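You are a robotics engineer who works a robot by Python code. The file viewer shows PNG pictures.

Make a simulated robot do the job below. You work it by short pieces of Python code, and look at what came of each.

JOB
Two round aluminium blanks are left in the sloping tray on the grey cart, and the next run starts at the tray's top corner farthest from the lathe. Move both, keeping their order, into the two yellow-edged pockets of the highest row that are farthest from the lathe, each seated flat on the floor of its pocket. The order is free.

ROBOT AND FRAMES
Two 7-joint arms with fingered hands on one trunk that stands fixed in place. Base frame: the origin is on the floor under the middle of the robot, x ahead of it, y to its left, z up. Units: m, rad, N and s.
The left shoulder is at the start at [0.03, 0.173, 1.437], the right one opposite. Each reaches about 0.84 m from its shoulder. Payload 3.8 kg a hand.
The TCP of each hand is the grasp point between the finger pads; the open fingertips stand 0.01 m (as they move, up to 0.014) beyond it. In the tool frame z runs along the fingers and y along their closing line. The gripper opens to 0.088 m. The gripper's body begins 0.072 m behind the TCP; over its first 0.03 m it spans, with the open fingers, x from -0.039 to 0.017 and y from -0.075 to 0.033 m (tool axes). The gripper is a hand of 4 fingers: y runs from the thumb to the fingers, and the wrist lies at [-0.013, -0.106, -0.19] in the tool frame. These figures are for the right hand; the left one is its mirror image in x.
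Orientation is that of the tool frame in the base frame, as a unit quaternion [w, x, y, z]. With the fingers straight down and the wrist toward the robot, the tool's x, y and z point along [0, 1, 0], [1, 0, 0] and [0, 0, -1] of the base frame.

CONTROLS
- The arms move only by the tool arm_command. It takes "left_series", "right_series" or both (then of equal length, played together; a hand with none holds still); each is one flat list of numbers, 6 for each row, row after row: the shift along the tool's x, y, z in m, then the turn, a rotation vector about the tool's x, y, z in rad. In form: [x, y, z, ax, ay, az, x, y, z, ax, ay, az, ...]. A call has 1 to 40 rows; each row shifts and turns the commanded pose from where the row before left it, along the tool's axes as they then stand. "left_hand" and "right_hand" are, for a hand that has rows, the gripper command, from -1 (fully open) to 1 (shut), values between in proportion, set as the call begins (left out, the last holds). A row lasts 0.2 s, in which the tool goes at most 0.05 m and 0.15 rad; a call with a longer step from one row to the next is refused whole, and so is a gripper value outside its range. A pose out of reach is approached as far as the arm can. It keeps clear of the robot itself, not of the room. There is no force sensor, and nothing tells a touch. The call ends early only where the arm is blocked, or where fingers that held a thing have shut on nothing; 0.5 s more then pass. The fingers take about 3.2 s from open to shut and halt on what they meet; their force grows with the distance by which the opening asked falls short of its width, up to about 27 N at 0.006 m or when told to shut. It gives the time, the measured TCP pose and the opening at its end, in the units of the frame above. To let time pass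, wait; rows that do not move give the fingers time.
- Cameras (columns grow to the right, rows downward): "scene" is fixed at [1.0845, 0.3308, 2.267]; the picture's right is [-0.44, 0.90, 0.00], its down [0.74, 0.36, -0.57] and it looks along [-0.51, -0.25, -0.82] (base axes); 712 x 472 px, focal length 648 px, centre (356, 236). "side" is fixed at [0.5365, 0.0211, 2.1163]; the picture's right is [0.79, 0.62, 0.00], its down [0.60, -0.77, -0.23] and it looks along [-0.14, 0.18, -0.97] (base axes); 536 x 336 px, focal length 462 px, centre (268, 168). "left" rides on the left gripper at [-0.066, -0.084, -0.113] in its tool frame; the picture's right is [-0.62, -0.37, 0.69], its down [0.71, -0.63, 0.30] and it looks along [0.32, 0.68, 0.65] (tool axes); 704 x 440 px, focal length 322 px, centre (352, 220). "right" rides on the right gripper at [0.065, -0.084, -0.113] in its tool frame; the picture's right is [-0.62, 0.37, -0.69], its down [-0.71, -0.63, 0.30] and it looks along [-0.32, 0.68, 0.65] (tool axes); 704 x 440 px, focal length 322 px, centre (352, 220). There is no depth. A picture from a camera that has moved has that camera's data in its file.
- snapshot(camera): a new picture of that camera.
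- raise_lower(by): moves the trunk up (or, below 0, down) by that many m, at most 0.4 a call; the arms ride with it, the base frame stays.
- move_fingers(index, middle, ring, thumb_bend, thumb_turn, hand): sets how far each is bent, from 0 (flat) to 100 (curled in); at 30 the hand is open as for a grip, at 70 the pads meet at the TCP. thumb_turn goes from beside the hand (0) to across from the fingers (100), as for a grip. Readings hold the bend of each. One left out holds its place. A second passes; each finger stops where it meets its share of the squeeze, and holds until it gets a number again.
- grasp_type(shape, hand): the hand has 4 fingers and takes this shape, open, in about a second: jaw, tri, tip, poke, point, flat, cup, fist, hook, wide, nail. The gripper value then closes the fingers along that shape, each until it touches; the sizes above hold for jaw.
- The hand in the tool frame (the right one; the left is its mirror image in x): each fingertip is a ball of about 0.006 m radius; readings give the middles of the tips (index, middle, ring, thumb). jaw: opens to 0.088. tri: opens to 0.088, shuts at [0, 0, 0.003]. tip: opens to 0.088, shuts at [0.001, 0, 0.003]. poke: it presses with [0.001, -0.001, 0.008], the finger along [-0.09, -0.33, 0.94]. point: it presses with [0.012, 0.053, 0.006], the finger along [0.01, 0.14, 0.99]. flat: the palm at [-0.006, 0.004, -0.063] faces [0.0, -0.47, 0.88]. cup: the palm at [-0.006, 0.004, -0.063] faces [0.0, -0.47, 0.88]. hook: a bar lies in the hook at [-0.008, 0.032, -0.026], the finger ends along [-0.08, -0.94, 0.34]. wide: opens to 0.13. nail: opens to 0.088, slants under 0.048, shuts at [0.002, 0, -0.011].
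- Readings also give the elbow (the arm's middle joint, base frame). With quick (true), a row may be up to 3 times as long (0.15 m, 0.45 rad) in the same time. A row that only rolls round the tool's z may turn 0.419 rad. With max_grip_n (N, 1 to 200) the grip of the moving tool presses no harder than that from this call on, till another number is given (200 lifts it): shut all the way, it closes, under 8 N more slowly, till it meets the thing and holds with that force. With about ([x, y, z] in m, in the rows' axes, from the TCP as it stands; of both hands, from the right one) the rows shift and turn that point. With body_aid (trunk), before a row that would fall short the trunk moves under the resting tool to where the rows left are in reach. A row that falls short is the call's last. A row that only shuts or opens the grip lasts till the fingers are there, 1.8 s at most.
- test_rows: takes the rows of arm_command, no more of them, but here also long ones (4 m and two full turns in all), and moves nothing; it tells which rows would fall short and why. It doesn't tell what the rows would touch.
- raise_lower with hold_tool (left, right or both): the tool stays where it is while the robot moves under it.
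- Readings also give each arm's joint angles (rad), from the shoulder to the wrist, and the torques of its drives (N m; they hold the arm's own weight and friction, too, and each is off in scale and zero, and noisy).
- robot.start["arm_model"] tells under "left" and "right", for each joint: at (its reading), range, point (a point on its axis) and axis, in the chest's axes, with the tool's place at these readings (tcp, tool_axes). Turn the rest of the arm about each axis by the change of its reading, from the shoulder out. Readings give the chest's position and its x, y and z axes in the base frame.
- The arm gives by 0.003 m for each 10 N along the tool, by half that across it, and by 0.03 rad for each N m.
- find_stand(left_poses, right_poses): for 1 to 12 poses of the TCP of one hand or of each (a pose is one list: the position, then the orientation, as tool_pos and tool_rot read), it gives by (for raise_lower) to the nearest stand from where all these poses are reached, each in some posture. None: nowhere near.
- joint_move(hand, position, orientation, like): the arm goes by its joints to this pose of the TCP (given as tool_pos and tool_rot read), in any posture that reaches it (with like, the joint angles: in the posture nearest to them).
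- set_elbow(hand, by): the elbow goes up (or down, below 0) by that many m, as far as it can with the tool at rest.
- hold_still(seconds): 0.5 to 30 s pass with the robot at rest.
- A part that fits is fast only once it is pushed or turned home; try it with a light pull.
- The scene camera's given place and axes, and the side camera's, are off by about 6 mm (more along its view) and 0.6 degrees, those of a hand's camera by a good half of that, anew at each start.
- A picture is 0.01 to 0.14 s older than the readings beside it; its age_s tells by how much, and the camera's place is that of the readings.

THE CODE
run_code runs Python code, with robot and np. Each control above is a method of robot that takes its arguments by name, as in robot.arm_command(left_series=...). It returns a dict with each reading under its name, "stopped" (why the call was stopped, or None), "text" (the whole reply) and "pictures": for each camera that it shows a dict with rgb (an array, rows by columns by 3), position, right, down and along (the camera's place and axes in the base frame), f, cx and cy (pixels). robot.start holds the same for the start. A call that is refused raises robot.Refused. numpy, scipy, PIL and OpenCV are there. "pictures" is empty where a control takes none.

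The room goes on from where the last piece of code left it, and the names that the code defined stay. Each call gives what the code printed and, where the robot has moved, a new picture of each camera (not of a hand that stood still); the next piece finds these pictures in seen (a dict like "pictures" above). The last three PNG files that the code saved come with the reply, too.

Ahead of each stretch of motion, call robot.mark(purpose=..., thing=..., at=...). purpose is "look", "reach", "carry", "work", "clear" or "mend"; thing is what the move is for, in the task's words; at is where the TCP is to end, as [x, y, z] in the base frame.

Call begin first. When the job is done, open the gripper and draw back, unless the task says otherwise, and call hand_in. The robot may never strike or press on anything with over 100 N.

Request:
begin()

```text
The code runs in /workdir/runs/start0.
t: 0.0
left_tool_pos: [0.4411, 0.3046, 1.5018]
left_tool_rot: [-0.001, 0.707, 0.707, 0.0]
left_opening: 0.0874
left_shape: jaw
left_bend: [30.0, 30.0, 30.0, 30.0, 97.0]
left_fingertips: [[-0.0051, 0.048, 0.0017], [0.0085, 0.0498, 0.0029], [0.023, 0.0498, 0.0006], [-0.0007, -0.0499, 0.0013]]
left_joint angles: [0.14, -0.075, -0.014, 1.88, -0.298, 0.654, -0.098]
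left_joint torques: [-2.63, -5.12, 1.44, -3.53, 0.05, -0.54, 0.03]
left_elbow: [0.0374, 0.2848, 1.7411]
right_tool_pos: [0.6154, -0.0571, 1.4316]
right_tool_rot: [0.0, 0.707, 0.707, -0.001]
right_opening: 0.0872
right_shape: jaw
right_bend: [30.0, 30.0, 30.0, 30.0, 97.0]
right_fingertips: [[0.0052, 0.0484, 0.0018], [-0.0082, 0.0501, 0.0024], [-0.0228, 0.0497, -0.0002], [-0.0005, -0.0501, 0.0011]]
right_joint angles: [-0.522, 0.661, -0.312, 1.384, -0.49, 0.625, 0.538]
right_joint torques: [-5.18, -12.29, 1.17, -4.34, -0.19, -0.54, 0.02]
right_elbow: [0.2297, -0.1539, 1.6926]
trunk travel left (down, up): [-0.443, 0.147]
chest position: [0.0011, -0.0002, 1.4372]
chest axes: [[1.0, 0.0004, -0.0003], [-0.0004, 1.0, -0.0001], [0.0003, 0.0001, 1.0]]
at 0 s; pictures: scene, right, left, side
```

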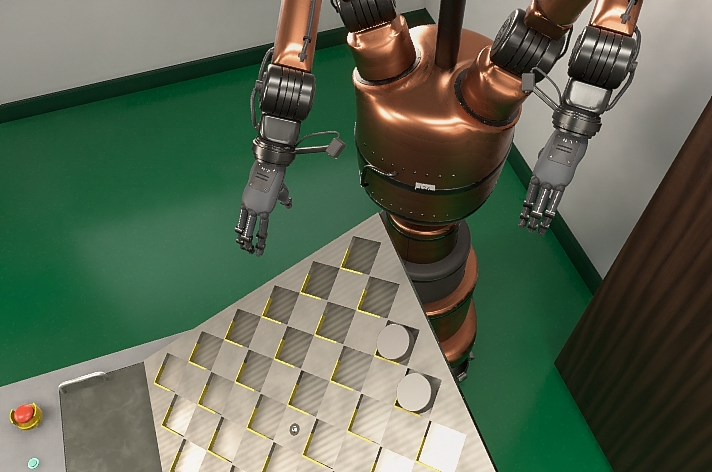

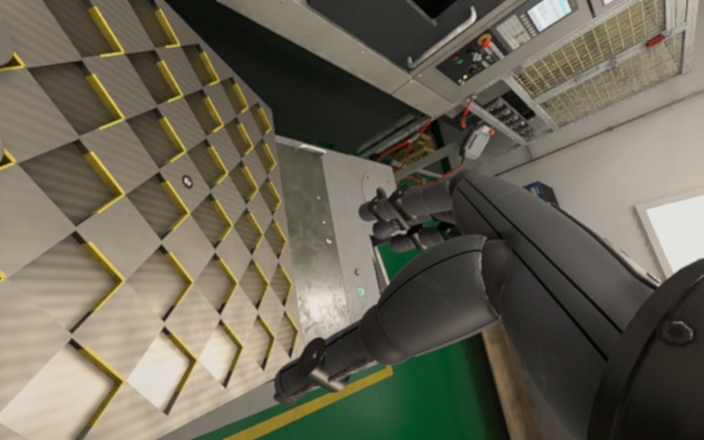

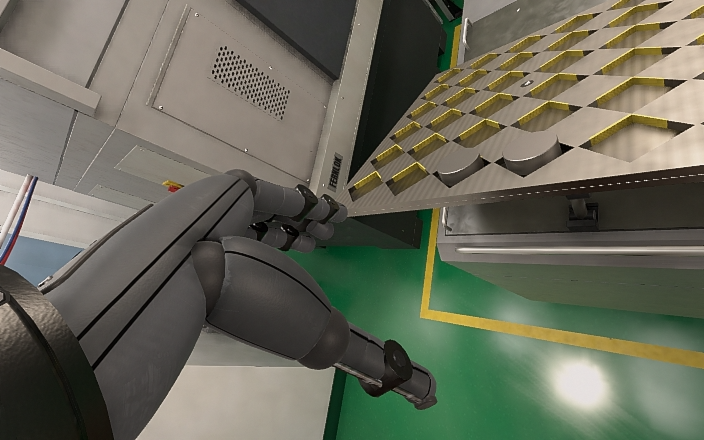

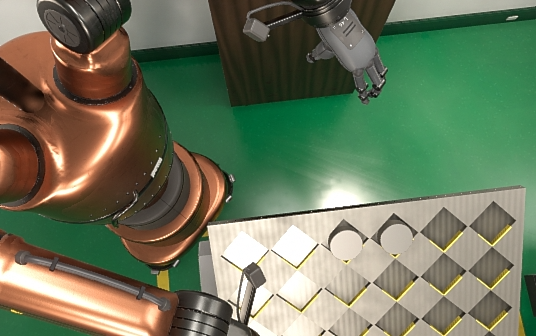

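```python
from PIL import Image
S=robot.start
print(S.keys())
for k,p in S['pictures'].items():
    print(k,{a:(np.round(b,4).tolist() if a!='rgb' else b.shape) for a,b in p.items()})
    im=Image.fromarray(p['rgb']); im.save(f'/workdir/runs/start0/s0_{k}.png')
for k in ['scene','side']:
    im=Image.fromarray(S['pictures'][k]['rgb']); im.resize((im.width*3,im.height*3),Image.LANCZOS).save(f'big_{k}.png')
print(S['arm_model'])
print(S['text'])
```

```text
dict_keys(['stopped', 'text', 't', 'left_tool_pos', 'left_tool_rot', 'left_opening', 'left_shape', 'left_bend', 'left_fingertips', 'left_joint angles', 'left_joint torques', 'left_elbow', 'right_tool_pos', 'right_tool_rot', 'right_opening', 'right_shape', 'right_bend', 'right_fingertips', 'right_joint angles', 'right_joint torques', 'right_elbow', 'trunk travel left (down, up)', 'chest position', 'chest axes', 'pictures', 'arm_model'])
scene {'position': [1.0845, 0.3308, 2.267], 'right': [-0.4361, 0.8999, 0.0], 'down': [0.7415, 0.3593, -0.5666], 'along': [-0.5099, -0.2471, -0.824], 'f': 648.4, 'cx': 356.0, 'cy': 236.0, 'age_s': 0.13, 'rgb': (472, 712, 3)}
right {'position': [0.53, 0.008, 1.5443], 'right': [0.3681, -0.6197, 0.6932], 'down': [-0.6298, -0.7146, -0.3044], 'along': [0.6839, -0.3245, -0.6534], 'f': 322.1, 'cx': 352.0, 'cy': 220.0, 'age_s': 0.127, 'rgb': (440, 704, 3)}
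left {'position': [0.3566, 0.239, 1.6166], 'right': [-0.368, -0.6203, -0.6927], 'down': [-0.6297, 0.7144, -0.3051], 'along': [0.6841, 0.3239, -0.6535], 'f': 322.1, 'cx': 352.0, 'cy': 220.0, 'age_s': 0.132, 'rgb': (440, 704, 3)}
side {'position': [0.5365, 0.0211, 2.1163], 'right': [0.7873, 0.6165, 0.0], 'down': [0.6005, -0.7668, -0.2268], 'along': [-0.1398, 0.1785, -0.974], 'f': 461.6, 'cx': 268.0, 'cy': 168.0, 'age_s': 0.118, 'rgb': (336, 536, 3)}
{'left': {'at': [0.1391, -0.07435, -0.01466, 1.87902, -0.29932, 0.65485, -0.09826], 'range': [[-2.25147, 2.25147], [-1.46608, 2.05949], [-2.56563, 2.56563], [0.03491, 2.56563], [-2.86234, 2.86234], [-2.00713, 2.00713], [-3.00197, 3.00197]], 'point': [[0.0297, 0.1191, -0.1483], [0.0296, 0.1733, 0.0003], [0.0225, 0.2055, 0.0912], [0.0408, 0.2864, 0.3041], [0.1405, 0.3052, 0.3105], [0.335, 0.3174, 0.2562], [0.3772, 0.3174, 0.2003]], 'axis': [[-0.0002, 0.3428, 0.9394], [-0.1386, 0.9303, -0.3396], [0.0738, -0.3322, -0.9403], [-0.153, 0.928, -0.3398], [-0.9614, -0.0602, 0.2684], [-0.0788, 0.9951, -0.059], [-0.602, -0.0003, 0.7985]], 'slides': [False, False, False, False, False, False, False], 'tcp': [0.441, 0.3049, 0.0664], 'tool_axes': [[-0.0004, 1.0, 0.0001], [1.0, 0.0004, 0.0003], [0.0003, 0.0001, -1.0]]}, 'right': {'at': [-0.5222, 0.66148, -0.31311, 1.38352, -0.49096, 0.6243, 0.53669], 'range': [[-2.25147, 2.25147], [-1.46608, 2.05949], [-2.56563, 2.56563], [0.03491, 2.56563], [-2.86234, 2.86234], [-2.00713, 2.00713], [-3.00197, 3.00197]], 'point': [[0.0297, -0.1193, -0.1483], [0.0296, -0.1736, 0.0003], [0.0811, -0.1719, 0.0821], [0.2298, -0.1573, 0.255], [0.3277, -0.1302, 0.255], [0.5077, -0.0696, 0.1851], [0.5499, -0.0696, 0.1292]], 'axis': [[0.0002, 0.343, -0.9394], [-0.4988, 0.8142, 0.2972], [0.5322, 0.0172, 0.8464], [-0.2639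, 0.9533, 0.1466], [0.8895, 0.2993, -0.3453], [-0.4086, 0.8593, -0.3077], [0.602, 0.0004, -0.7985]], 'slides': [False, False, False, False, False, False, False], 'tcp': [0.6137, -0.057, -0.0047], 'tool_axes': [[-0.0004, 1.0, 0.0002], [1.0, 0.0004, 0.0003], [0.0003, 0.0002, -1.0]]}}
t: 0.0
left_tool_pos: [0.4411, 0.3046, 1.5018]
left_tool_rot: [-0.001, 0.707, 0.707, 0.0]
left_opening: 0.0874
left_shape: jaw
left_bend: [30.0, 30.0, 30.0, 30.0, 97.0]
left_fingertips: [[-0.0051, 0.048, 0.0017], [0.0085, 0.0498, 0.0029], [0.023, 0.0498, 0.0006], [-0.0007, -0.0499, 0.0013]]
left_joint angles: [0.14, -0.075, -0.014, 1.88, -0.298, 0.654, -0.098]
left_joint torques: [-2.63, -5.12, 1.44, -3.53, 0.05, -0.54, 0.03]
left_elbow: [0.0374, 0.2848, 1.7411]
right_tool_pos: [0.6154, -0.0571, 1.4316]
right_tool_rot: [0.0, 0.707, 0.707, -0.001]
right_opening: 0.0872
right_shape: jaw
right_bend: [30.0, 30.0, 30.0, 30.0, 97.0]
right_fingertips: [[0.0052, 0.0484, 0.0018], [-0.0082, 0.0501, 0.0024], [-0.0228, 0.0497, -0.0002], [-0.0005, -0.0501, 0.0011]]
right_joint angles: [-0.522, 0.661, -0.312, 1.384, -0.49, 0.625, 0.538]
right_joint torques: [-5.18, -12.29, 1.17, -4.34, -0.19, -0.54, 0.02]
right_elbow: [0.2297, -0.1539, 1.6926]
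trunk travel left (down, up): [-0.443, 0.147]
chest position: [0.0011, -0.0002, 1.4372]
chest axes: [[1.0, 0.0004, -0.0003], [-0.0004, 1.0, -0.0001], [0.0003, 0.0001, 1.0]]
at 0 s; pictures: s0_left.png, s0_side.png, big_side.png
```

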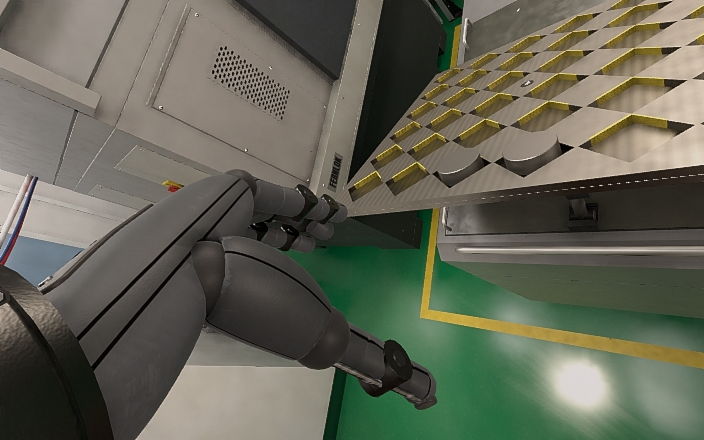

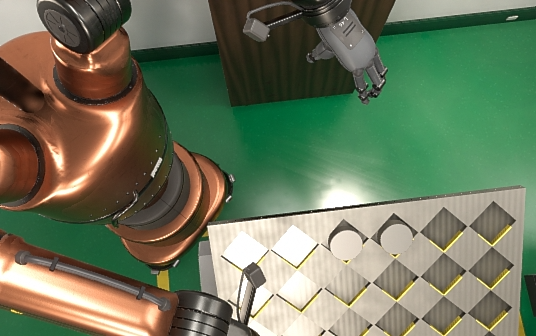

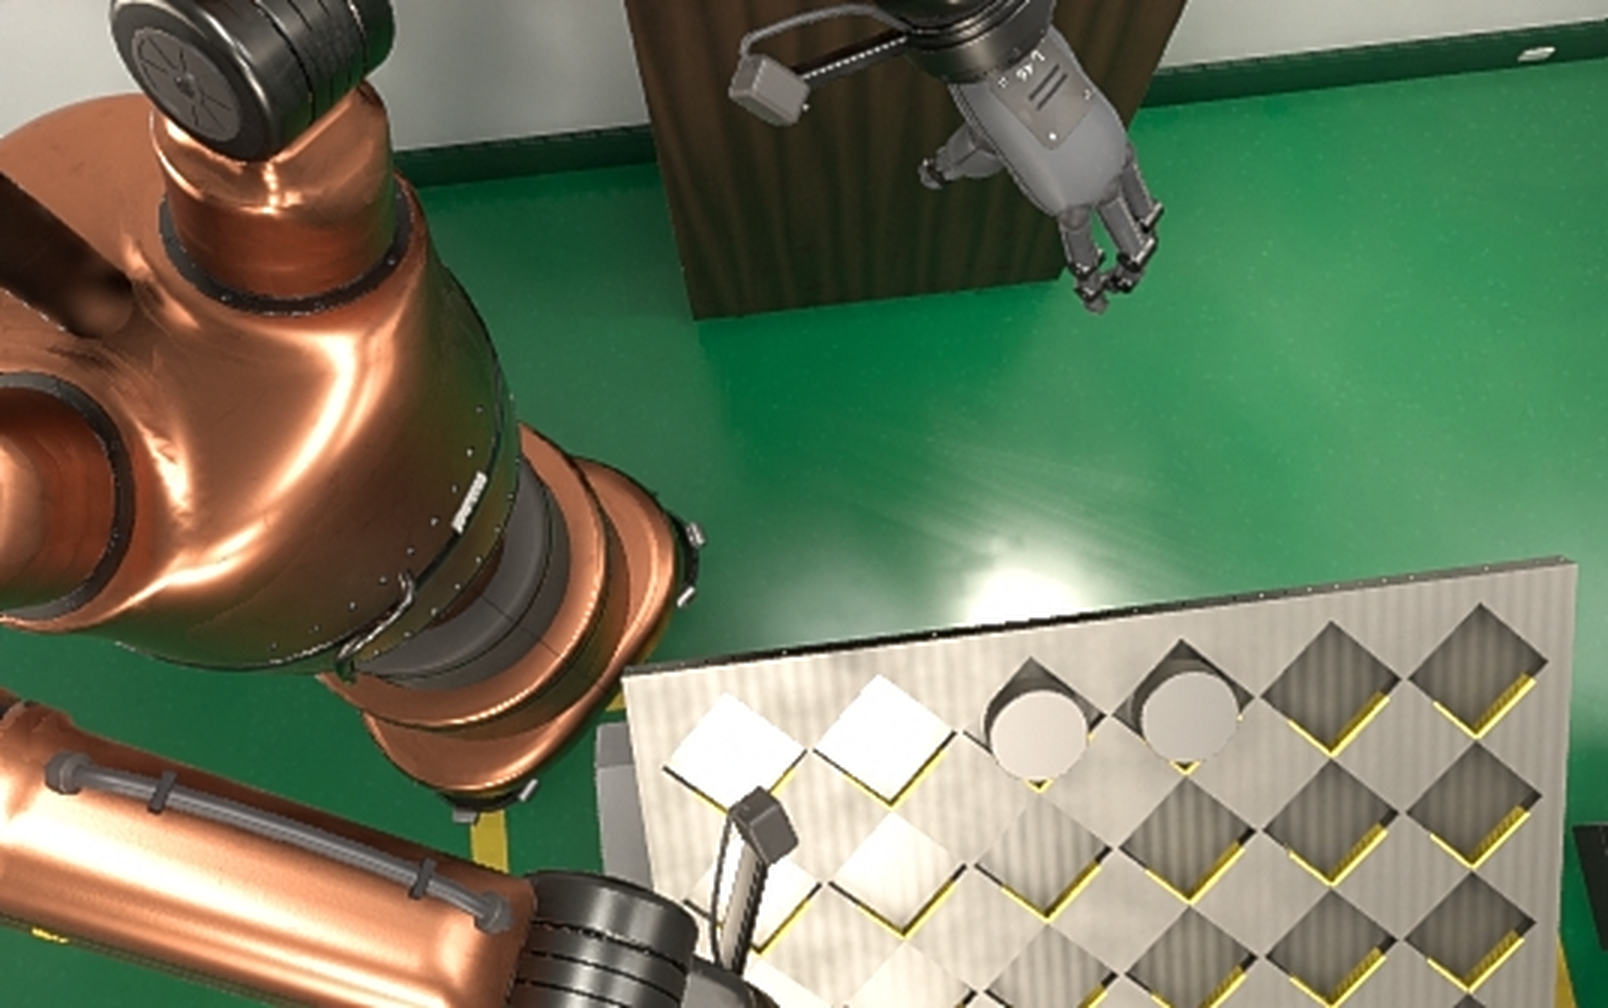

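View /workdir/runs/start0/big_scene.png

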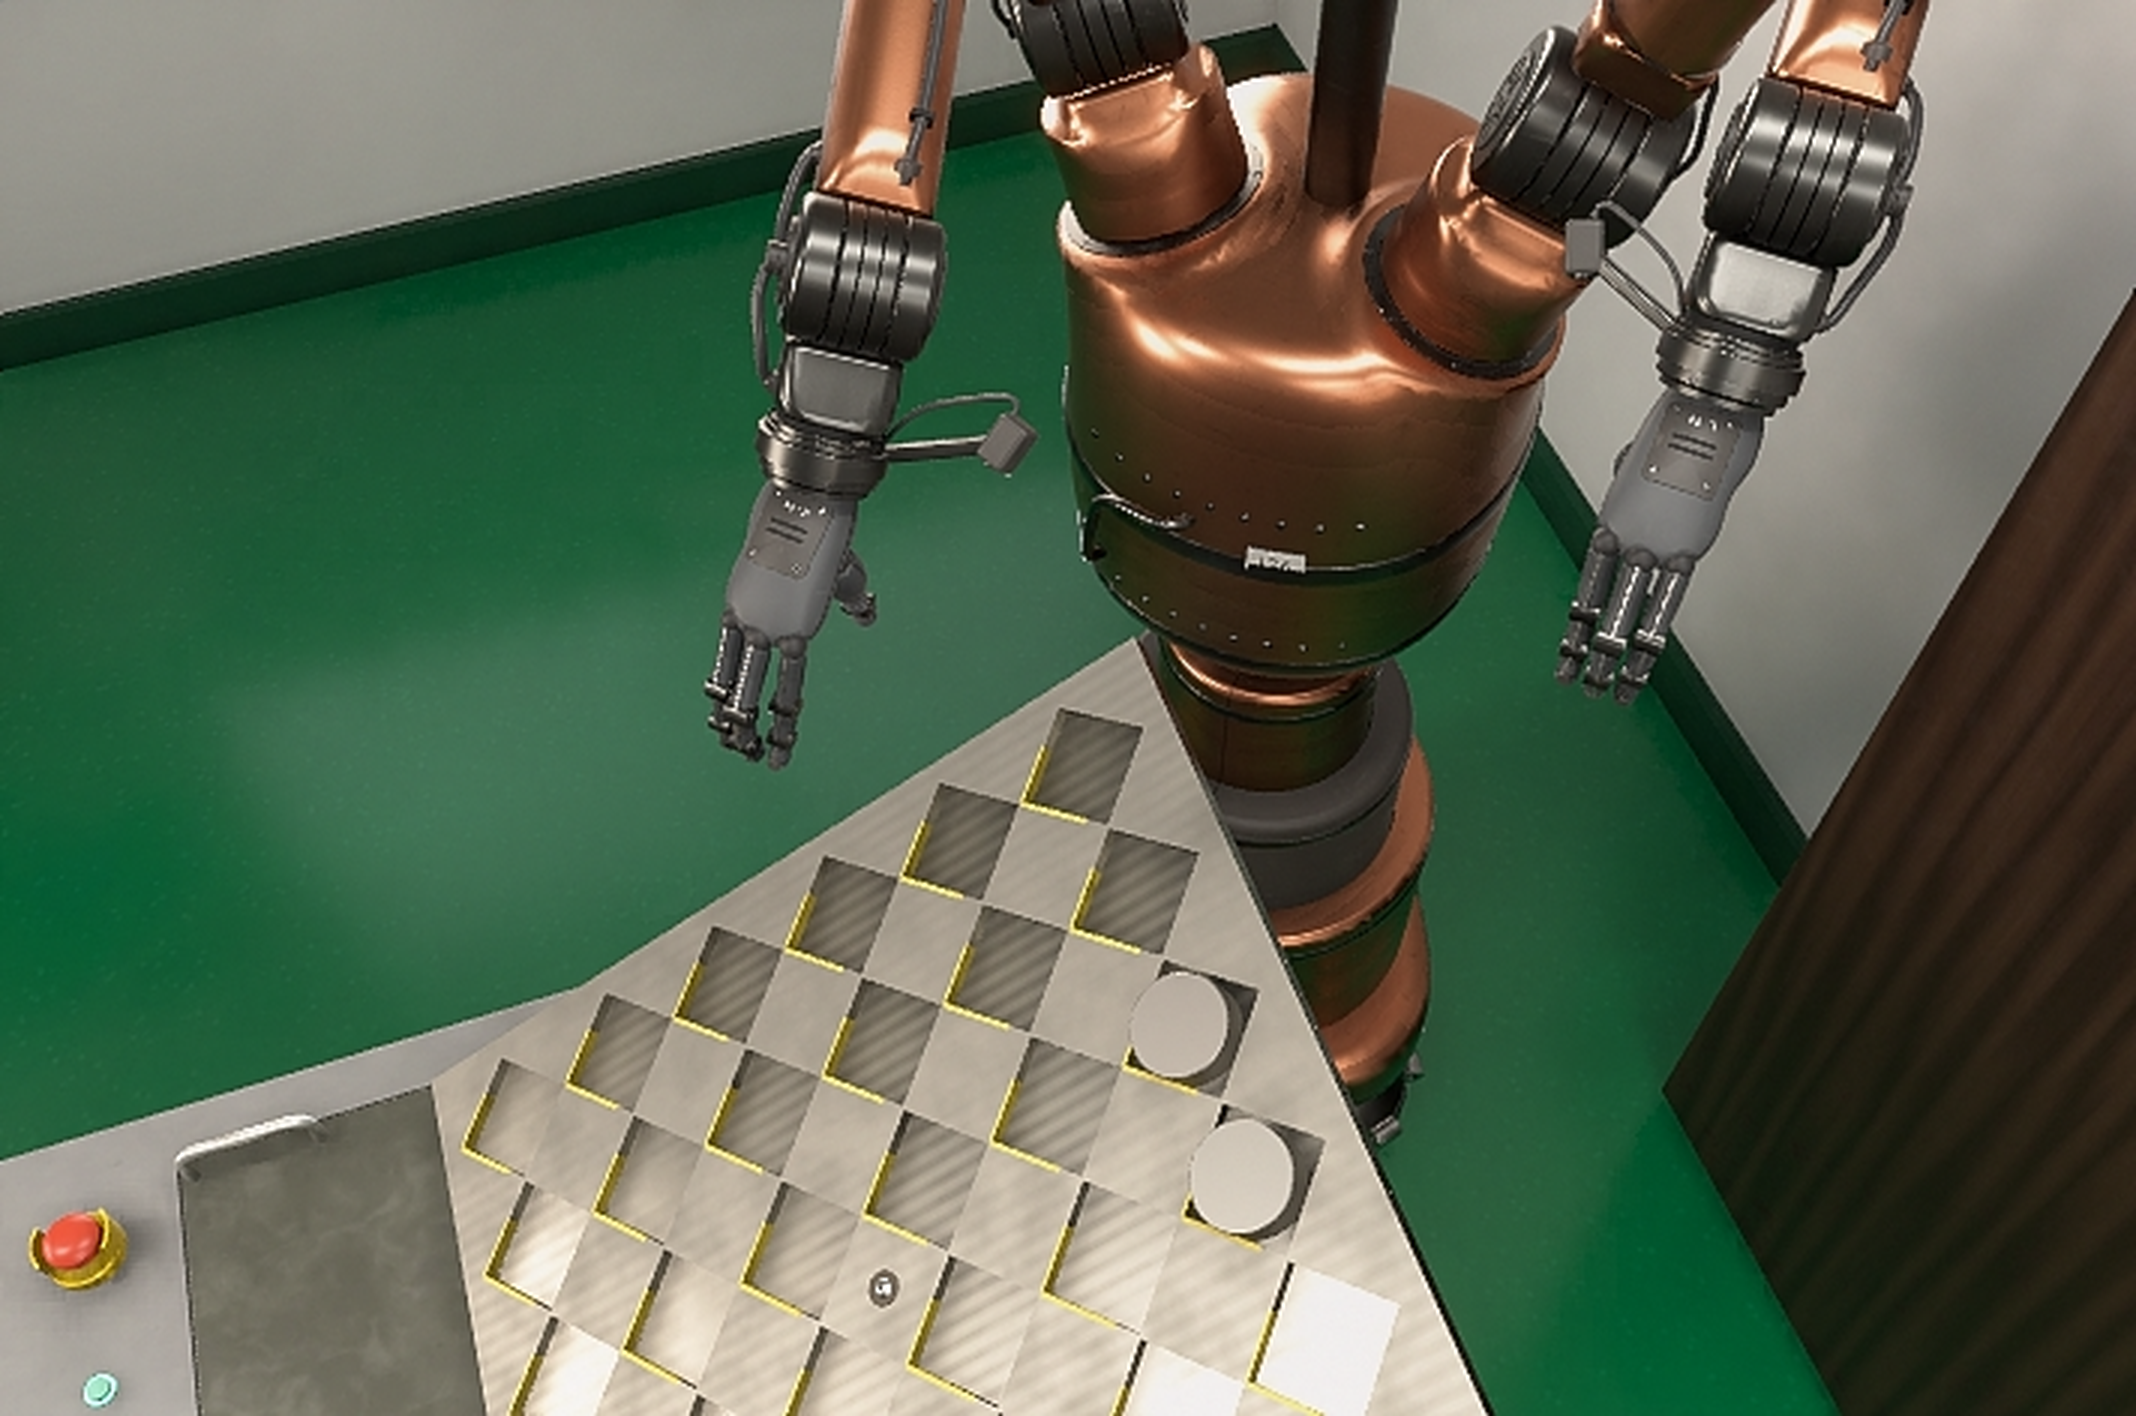

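```python
for k in ['left','right']:
    im=Image.fromarray(S['pictures'][k]['rgb']); im.resize((int(im.width*2.5),int(im.height*2.5)),Image.LANCZOS).save(f'big_{k}.png')
```

```text
at 0 s; pictures: big_left.png, big_right.png
```

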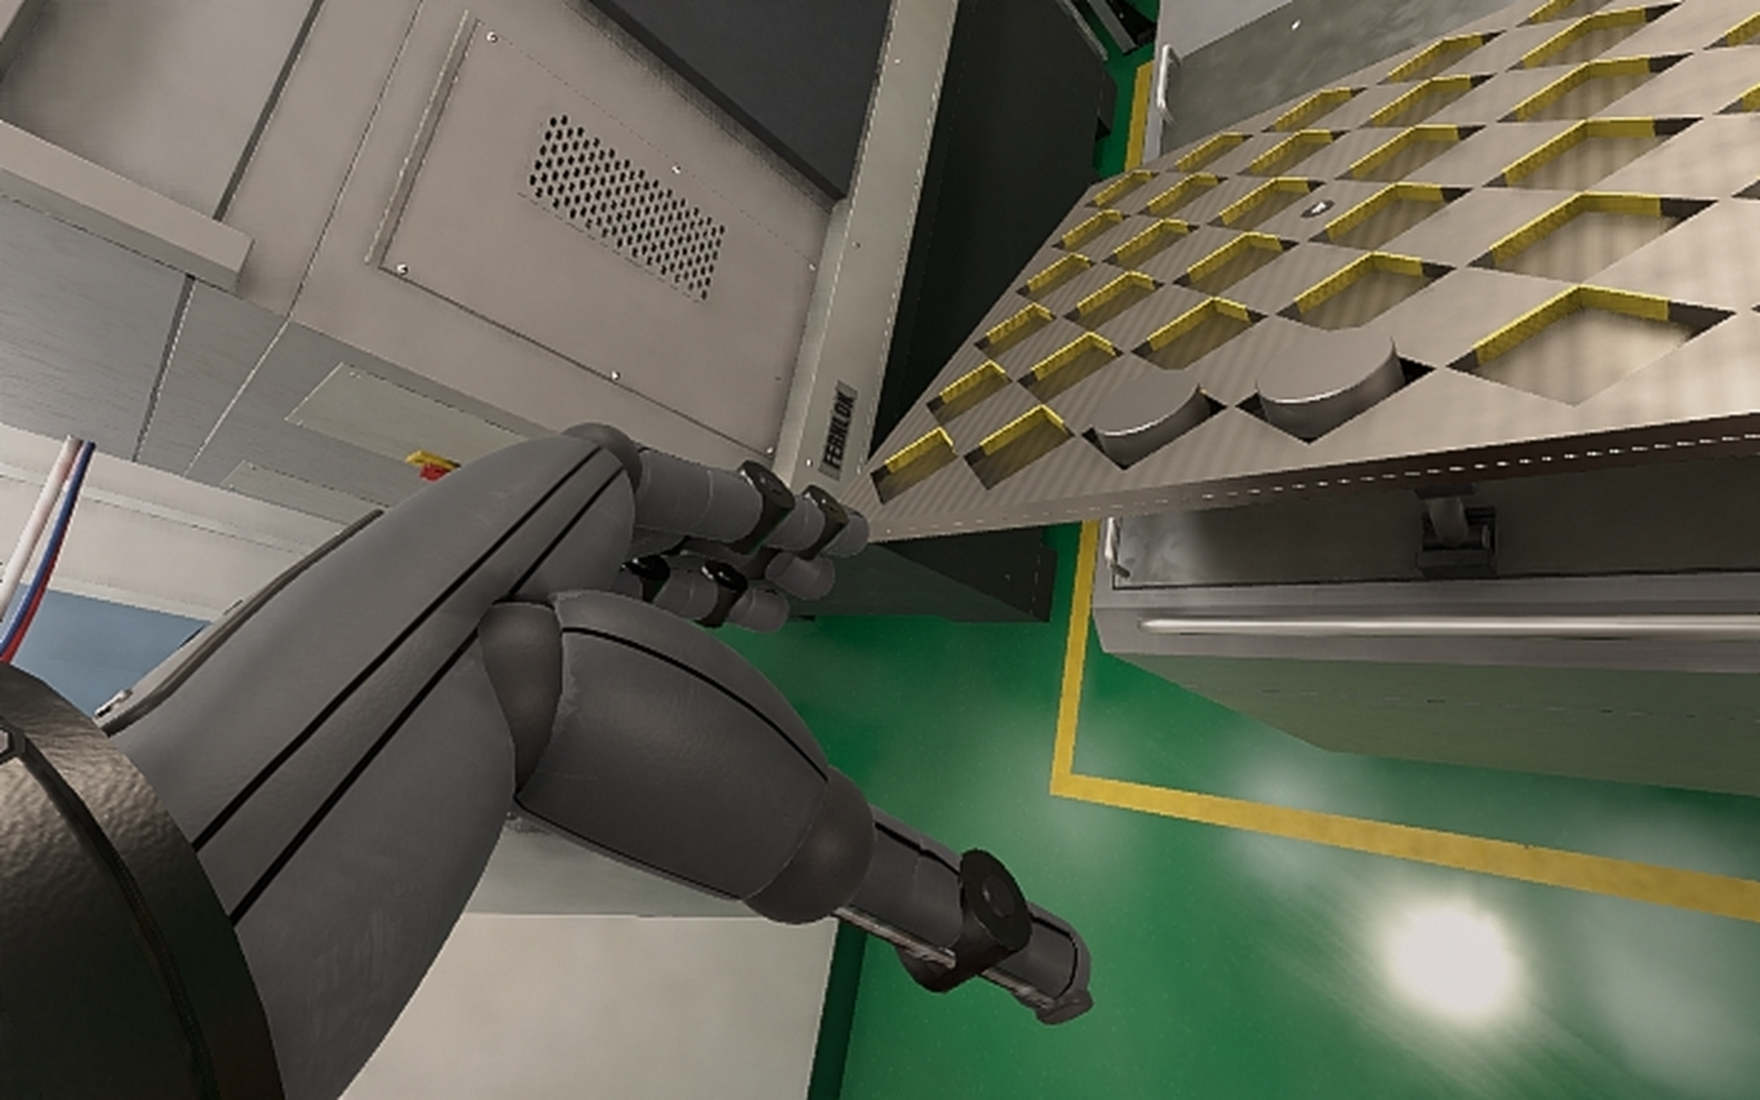

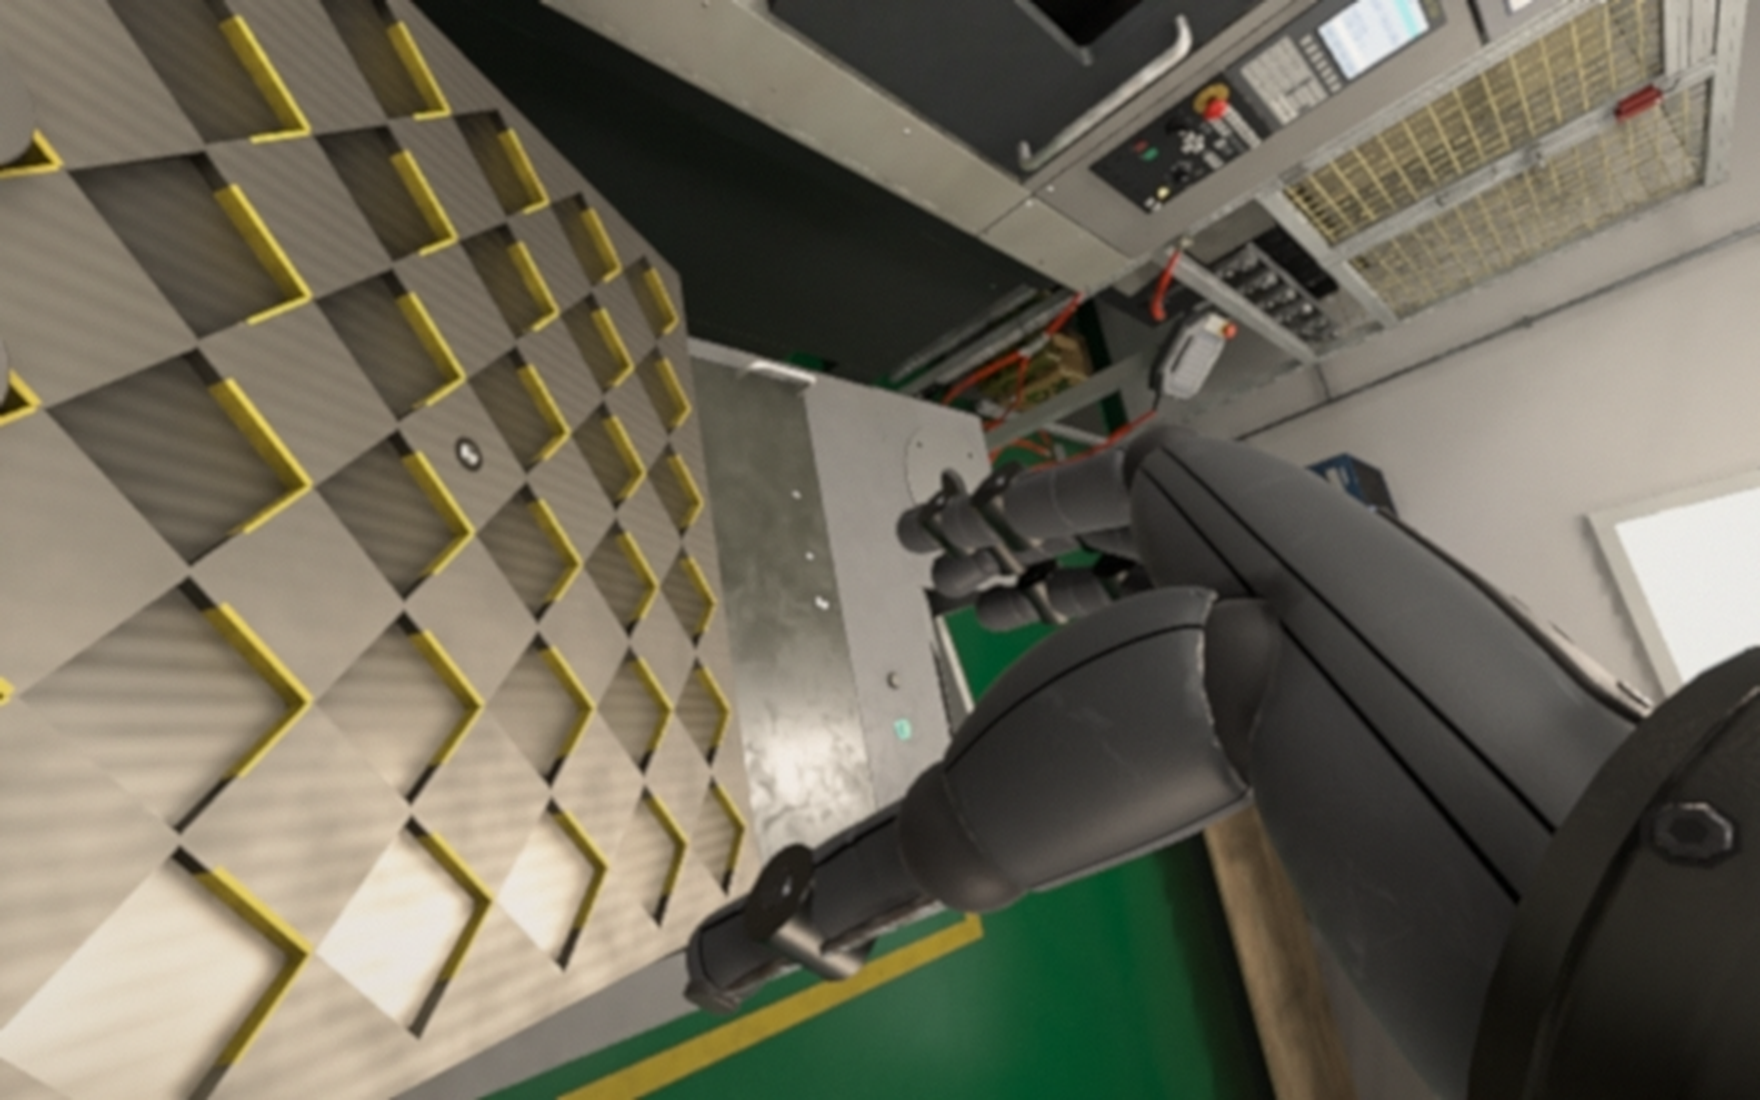

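```python
import cv2
from scipy.optimize import least_squares
from scipy.spatial.transform import Rotation as Rot
from PIL import ImageDraw
P0=S['pictures']
def camR(p): 
    M=np.array([p['right'],p['down'],p['along']],float).T
    u,_,vt=np.linalg.svd(M); return u@vt
def proj(p,X,d=np.zeros(6)):
    R=camR(p); c=np.array(p['position'])+R@d[:3]; R=R@Rot.from_rotvec(d[3:]).as_matrix()
    Y=(np.atleast_2d(X)-c)@R
    return np.c_[p['f']*Y[:,0]/Y[:,2]+p['cx'],p['f']*Y[:,1]/Y[:,2]+p['cy']]
def ray(p,uv,d=np.zeros(6)):
    R=camR(p); c=np.array(p['position'])+R@d[:3]; R=R@Rot.from_rotvec(d[3:]).as_matrix()
    v=R@np.array([(uv[0]-p['cx'])/p['f'],(uv[1]-p['cy'])/p['f'],1]); return c,v/np.linalg.norm(v)
def tri(rs):
    A=sum(np.eye(3)-np.outer(v,v) for c,v in rs); b=sum((np.eye(3)-np.outer(v,v))@c for c,v in rs)
    X=np.linalg.solve(A,b); return X,[np.linalg.norm(np.cross(X-c,v)) for c,v in rs]
obs={'side':(3,{(0,0,'T'):(728,693),(0,0,'L'):(664,768),(0,0,'R'):(806,751),(1,0,'T'):(879,675),(1,0,'L'):(814,750),(1,0,'R'):(956,733),(2,0,'T'):(1031,657),(2,0,'L'):(963,732),(2,0,'R'):(1105,715),(3,0,'T'):(1181,639),(3,0,'L'):(1112,715),(3,0,'R'):(1253,697),(4,0,'T'):(1331,621),(4,0,'L'):(1261,697),(4,0,'R'):(1400,679),(5,0,'T'):(1481,603),(5,0,'L'):(1409,679),(5,0,'R'):(1548,661),(5,1,'R'):(1541,795),(5,2,'R'):(1535,922),(2,1,'L'):(974,866),(1,1,'L'):(829,884)}),
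'scene':(3,{(0,0,'T'):(1142,727),(0,0,'L'):(1062,708),(0,0,'R'):(1108,824),(1,0,'T'):(1198,853),(1,0,'L'):(1112,830),(1,0,'R'):(1161,956),(2,0,'T'):(1258,990),(2,0,'L'):(1165,961),(3,0,'T'):(1325,1140),(3,0,'L'):(1226,1105),(4,0,'T'):(1399,1304),(4,0,'L'):(1291,1263),(0,1,'L'):(940,783),(0,2,'L'):(824,856),(0,3,'L'):(712,926),(0,4,'L'):(605,994),(0,5,'L'):(502,1059),(1,5,'L'):(526,1184),(2,5,'L'):(553,1318)}),
'left':(2.5,{(1,0,'T'):(1574,405),(1,0,'L'):(1735,313),(1,0,'R'):(1447,366),(2,0,'T'):(1309,443),(2,0,'L'):(1435,368),(2,0,'R'):(1235,405),(3,0,'T'):(1124,469),(3,0,'L'):(1225,407),(3,0,'R'):(1080,434),(4,0,'T'):(985,489),(4,0,'R'):(962,457),(5,0,'T'):(882,504),(5,0,'R'):(871,473),(1,1,'L'):(1716,201),(1,2,'L'):(1701,120)}),
'right':(2.5,{(2,1,'T'):(48,409),(2,1,'R'):(197,348),(2,1,'L'):(189,568),(1,1,'R'):(187,578),(1,1,'L'):(177,833),(0,1,'R'):(177,848),(3,1,'T'):(69,170),(3,1,'R'):(204,152),(3,1,'L'):(198,339),(0,2,'L'):(417,1038),(0,3,'L'):(565,970),(0,4,'L'):(660,925),(1,2,'L'):(411,803),(1,2,'R'):(405,610),(2,2,'R'):(399,430)})}
cd={'T':(0,1),'B':(0,-1),'L':(-1,0),'R':(1,0)}
for key in [(0,0,'T'),(1,0,'T'),(2,0,'T'),(3,0,'T'),(4,0,'T'),(1,0,'L'),(2,0,'L')]:
    print(key,tri([ray(P0[k],np.array(o[key])/s) for k,(s,o) in obs.items() if key in o]))
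cams=['scene','side','left','right']
def tray_pt(x,uvw):
    return x[:3]+np.atleast_2d(uvw)@Rot.from_rotvec(x[3:6]).as_matrix().T
def corner(x,key):
    i,j,c=key; return np.array([i*x[6]+cd[c][0]*x[8],-j*x[7]+cd[c][1]*x[8],0])
sig={'scene':[.004,.004,.007]+[.007]*3,'side':[.004,.004,.007]+[.007]*3,'left':[.0022,.0022,.004]+[.004]*3,'right':[.0022,.0022,.004]+[.004]*3}
def res(x):
    r=[]
    for n,k in enumerate(cams):
        d=x[9+6*n:15+6*n]; s,o=obs[k]
        X=tray_pt(x,np.array([corner(x,key) for key in o]))
        r+=list(((proj(P0[k],X,d)-np.array(list(o.values()))/s)/0.5).ravel()); r+=list(d/sig[k])
    return np.array(r)
x0=np.r_[0.45,0,1.3,(Rot.from_euler('ZX',[45,30],degrees=True)).as_rotvec(),.09,.09,.042,np.zeros(24)]
f=least_squares(res,x0); x=f.x
print(np.round(x[:9],4),Rot.from_rotvec(x[3:6]).as_euler('ZYX',degrees=True),np.std(f.fun)); print(np.round(x[9:].reshape(4,6),4))
print(np.sqrt(np.diag(np.linalg.inv(f.jac.T@f.jac)))[:9])
print(Rot.from_rotvec(x[3:6]).as_matrix())
```

```text
(0, 0, 'T') (array([0.44384832, 0.06351915, 1.23630013]), [np.float64(0.008418036375896625), np.float64(0.008418036375896701)])
(1, 0, 'T') (array([0.51142138, 0.13145623, 1.23269252]), [np.float64(0.008400880317950103), np.float64(0.00924257752065877), np.float64(0.0015183422267250008)])
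(2, 0, 'T') (array([0.58105178, 0.20054932, 1.23191748]), [np.float64(0.008288235698074953), np.float64(0.009189949330442006), np.float64(0.001379613713247599)])
(3, 0, 'T') (array([0.65047627, 0.26980341, 1.2318408 ]), [np.float64(0.00848033233871996), np.float64(0.009515494118836176), np.float64(0.0011814268013838132)])
(4, 0, 'T') (array([0.71980599, 0.33944657, 1.23343222]), [np.float64(0.009246594999482383), np.float64(0.009350987720604415), np.float64(0.00026097881868058413)])
(1, 0, 'L') (array([0.50695708, 0.07049307, 1.21040933]), [np.float64(0.009117940749561272), np.float64(0.010192457972300334), np.float64(0.0019377563895081557)])
(2, 0, 'L') (array([0.57633746, 0.13891138, 1.20965678]), [np.float64(0.008700439222796692), np.float64(0.009790473782157654), np.float64(0.001487522471054706)])
[0.471  0.0271 1.2063 0.4854 0.2007 0.7694 0.0986 0.0992 0.0468] [ 4.50849708e+01 -4.28399845e-02  2.93357497e+01] 0.622394556211581
[[-0.0031 -0.0032 -0.0023 -0.0028 -0.0101  0.0019]
 [-0.0008 -0.0019 -0.0053  0.0025 -0.003  -0.0033]
 [ 0.0021 -0.0005  0.0012  0.0027  0.004  -0.0029]
 [-0.0011 -0.0024 -0.0011 -0.0014 -0.0064  0.0026]]
[0.00219916 0.00195238 0.00356524 0.0032703  0.00317176 0.00248046
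 0.00060847 0.00068858 0.00031034]
[[ 7.06057153e-01 -6.17602201e-01  3.46483501e-01]
 [ 7.08154458e-01  6.15255796e-01 -3.46377783e-01]
 [ 7.47698711e-04  4.89926348e-01  8.71763509e-01]]
at 0 s; pictures: none, as the robot has not moved
```

```python
def crop(p,box,s,name=None,polys=(),pts=()):
    im=Image.fromarray(p['rgb']).crop(box); im=im.resize((im.width*s,im.height*s),Image.BICUBIC)
    d=ImageDraw.Draw(im)
    for pl,col in polys:
        q=(np.array(pl)-box[:2])*s; d.line([tuple(a) for a in q],fill=col,width=1)
    for pt,col in pts:
        q=(np.array(pt).ravel()-box[:2])*s; d.ellipse([q[0]-3,q[1]-3,q[0]+3,q[1]+3],outline=col)
    if name: im.save(name)
    return im
crop(P0['left'],(420,100,704,210),6,'c1.png')
crop(P0['scene'],(350,300,470,430),10,'c2.png')
crop(P0['side'],(310,200,480,280),10,'c3.png')
```

```text
at 0 s; pictures: c1.png, c2.png, c3.png
```

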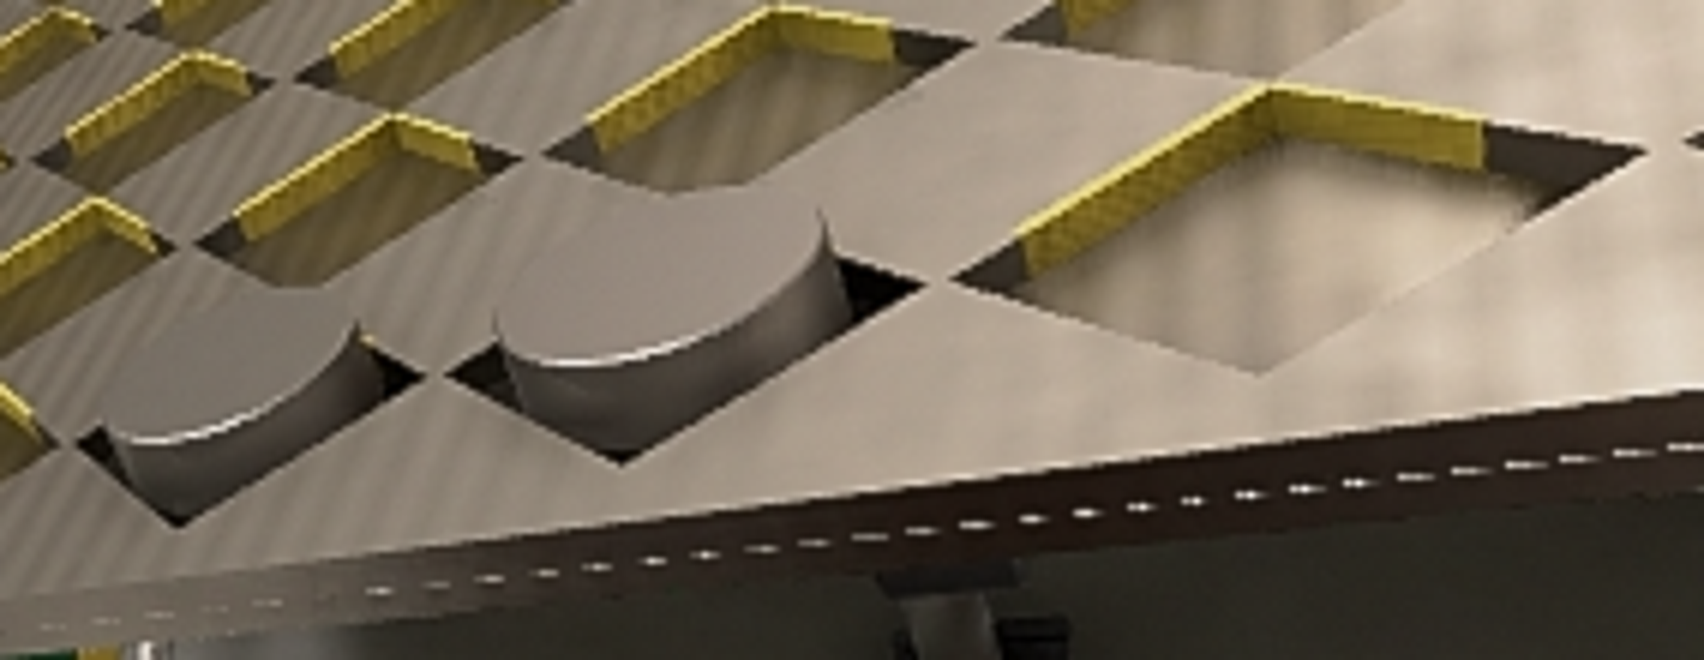

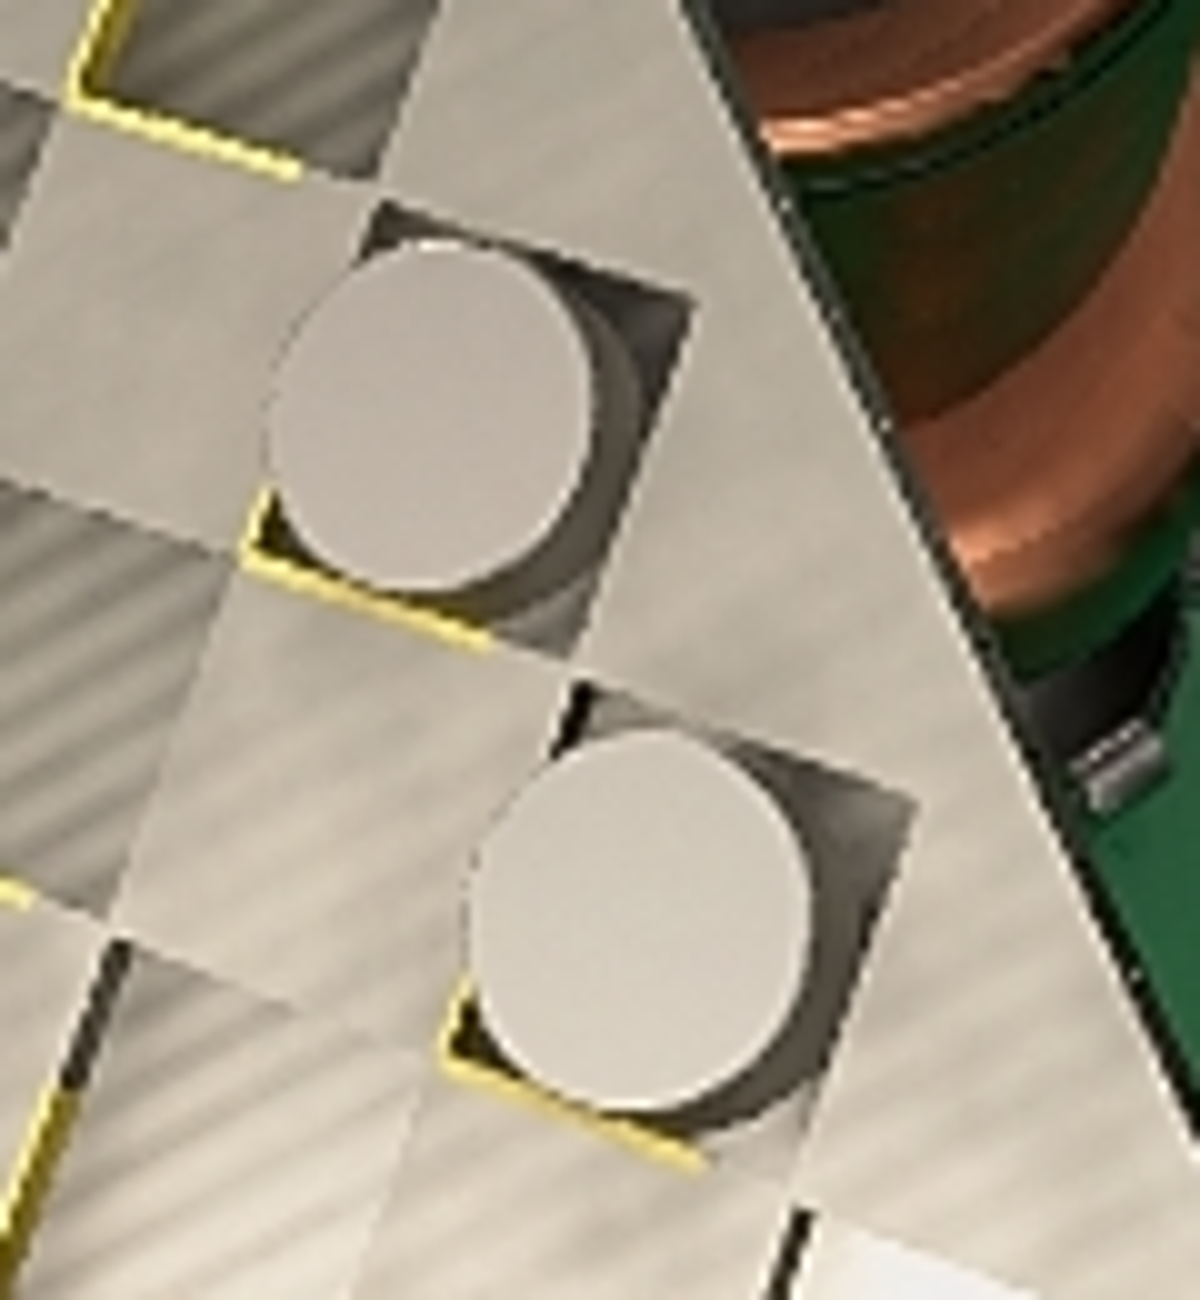

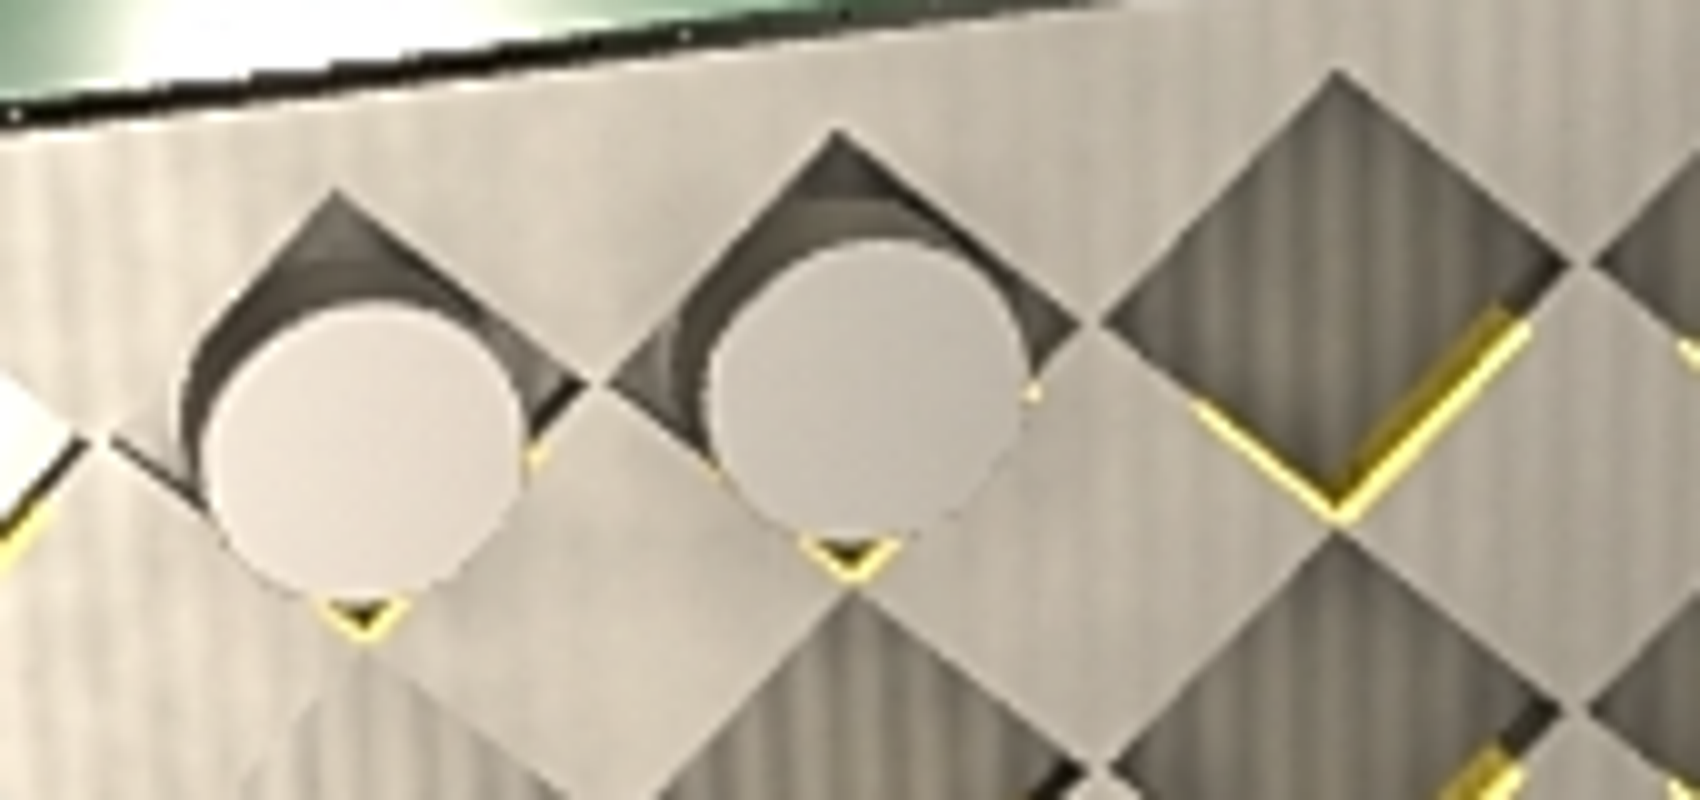

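```python
def cv(l,o,s): return np.array(l)/s+o
rims={2:{'left':cv([(497,318),(510,350),(560,364),(640,356),(720,328),(790,282),(822,235),(818,208),(745,186),(690,190)],(420,100),6),
'scene':cv([(440,240),(530,270),(580,340),(594,410),(570,500),(510,565),(420,594),(330,570),(280,505),(267,420),(300,325),(365,262)],(350,300),10),
'side':cv([(370,301),(460,325),(515,385),(527,440),(490,540),(360,603),(290,595),(225,545),(201,470),(225,385),(290,322)],(310,200),10)},
3:{'left':cv([(103,425),(130,440),(170,441),(240,422),(310,378),(357,325),(310,289)],(420,100),6),
'scene':cv([(650,731),(750,765),(800,840),(813,920),(790,1010),(730,1080),(640,1110),(540,1080),(485,1010),(466,920),(490,830),(560,755)],(350,300),10),
'side':cv([(880,240),(970,265),(1020,320),(1032,370),(995,475),(860,541),(790,530),(725,480),(704,405),(730,325),(800,260)],(310,200),10)}}
th=np.linspace(0,2*np.pi,721)
def circ(u,v,w,r): return np.c_[u+r*np.cos(th),v+r*np.sin(th),w+0*th]
def dcam(x,k): n=cams.index(k); return x[9+6*n:15+6*n]
def sdist(q,pts):
    out=[]
    for a in pts:
        i=np.argmin(np.sum((q[:-1]-a)**2,1)); t=q[i+1]-q[i-1 if i>0 else -2]; t/=np.linalg.norm(t); e=a-q[i]; out.append(e[0]*t[1]-e[1]*t[0])
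    return np.array(out)
for i in (2,3):
    def rb(b):
        return np.concatenate([sdist(proj(P0[k],tray_pt(x,circ(*b)),dcam(x,k)),pts) for k,pts in rims[i].items()])
    g=least_squares(rb,[i*x[6],0,.015,.029],diff_step=None,x_scale=.001); print(i,np.round(g.x-[i*x[6],0,0,0],4),np.std(g.fun))
# depth: yellow end on pocket 1 in left picture
Rt=Rot.from_rotvec(x[3:6]).as_matrix()
def onplane(p,uv,d,w,x):
    Rt=Rot.from_rotvec(x[3:6]).as_matrix()
    c,v=ray(p,uv,d); c=(c-x[:3])@Rt; v=v@Rt; return c+v*(w-c[2])/v[2]
for top,bot in [((1483,125),(1480,171)),((1018,240),(1030,281)),((1272,90),(1275,135))]:
    a=onplane(P0['left'],cv(top,(420,100),6),dcam(x,'left'),0,x)
    for w in np.arange(0.006,0.016,0.002):
        print(np.round(a,4),w,np.round((proj(P0['left'],tray_pt(x,a-[0,0,w]),dcam(x,'left'))-(420,100))*6),bot)
for k,uv in [('scene',(1140/3,636/3)),('side',(622/3,677/3)),('side',(1577/3,564/3)),('scene',(432/3,1082/3))]:
    print(k,onplane(P0[k],uv,dcam(x,k),0,x))
for uv in [(1337,500),(1340,527),(1195,403),(1527,328),(1510,320)]: print(onplane(P0['side'],cv(uv,(310,200),10),dcam(x,'side'),0,x)-[4*x[6],0,0])
```

```text
2 [-0.0001 -0.0034  0.0131  0.0319] 0.19178293642607036
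3 [-0.0003 -0.0028  0.0131  0.032 ] 0.28410649419284345
[ 0.0699 -0.0183  0.    ] 0.006 [[1486.  155.]] (1480, 171)
[ 0.0699 -0.0183  0.    ] 0.008 [[1486.  164.]] (1480, 171)
[ 0.0699 -0.0183  0.    ] 0.01 [[1487.  174.]] (1480, 171)
[ 0.0699 -0.0183  0.    ] 0.012 [[1488.  184.]] (1480, 171)
[ 0.0699 -0.0183  0.    ] 0.014 [[1489.  194.]] (1480, 171)
[ 0.1356 -0.0099  0.    ] 0.006 [[1024.  266.]] (1030, 281)
[ 0.1356 -0.0099  0.    ] 0.008 [[1025.  274.]] (1030, 281)
[ 0.1356 -0.0099  0.    ] 0.01 [[1027.  282.]] (1030, 281)
[ 0.1356 -0.0099  0.    ] 0.012 [[1029.  291.]] (1030, 281)
[ 0.1356 -0.0099  0.    ] 0.014 [[1031.  299.]] (1030, 281)
[ 0.0982 -0.0472  0.    ] 0.006 [[1276.  117.]] (1275, 135)
[ 0.0982 -0.0472  0.    ] 0.008 [[1277.  126.]] (1275, 135)
[ 0.0982 -0.0472  0.    ] 0.01 [[1278.  135.]] (1275, 135)
[ 0.0982 -0.0472  0.    ] 0.012 [[1280.  144.]] (1275, 135)
[ 0.0982 -0.0472  0.    ] 0.014 [[1281.  153.]] (1275, 135)
scene [-0.06171185  0.06993944  0.        ]
side [-0.06441617  0.06678083  0.        ]
side [0.55624865 0.06609969 0.        ]
scene [-0.06337602 -0.56127879  0.        ]
[ 0.00011578 -0.0454655   0.        ]
[ 0.00073557 -0.05152727  0.        ]
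[-2.85677795e-02 -2.03935780e-02  1.11022302e-16]
[ 0.03838473 -0.01285919  0.        ]
[ 0.03492732 -0.01067715  0.        ]
at 0 s; pictures: none, as the robot has not moved
```

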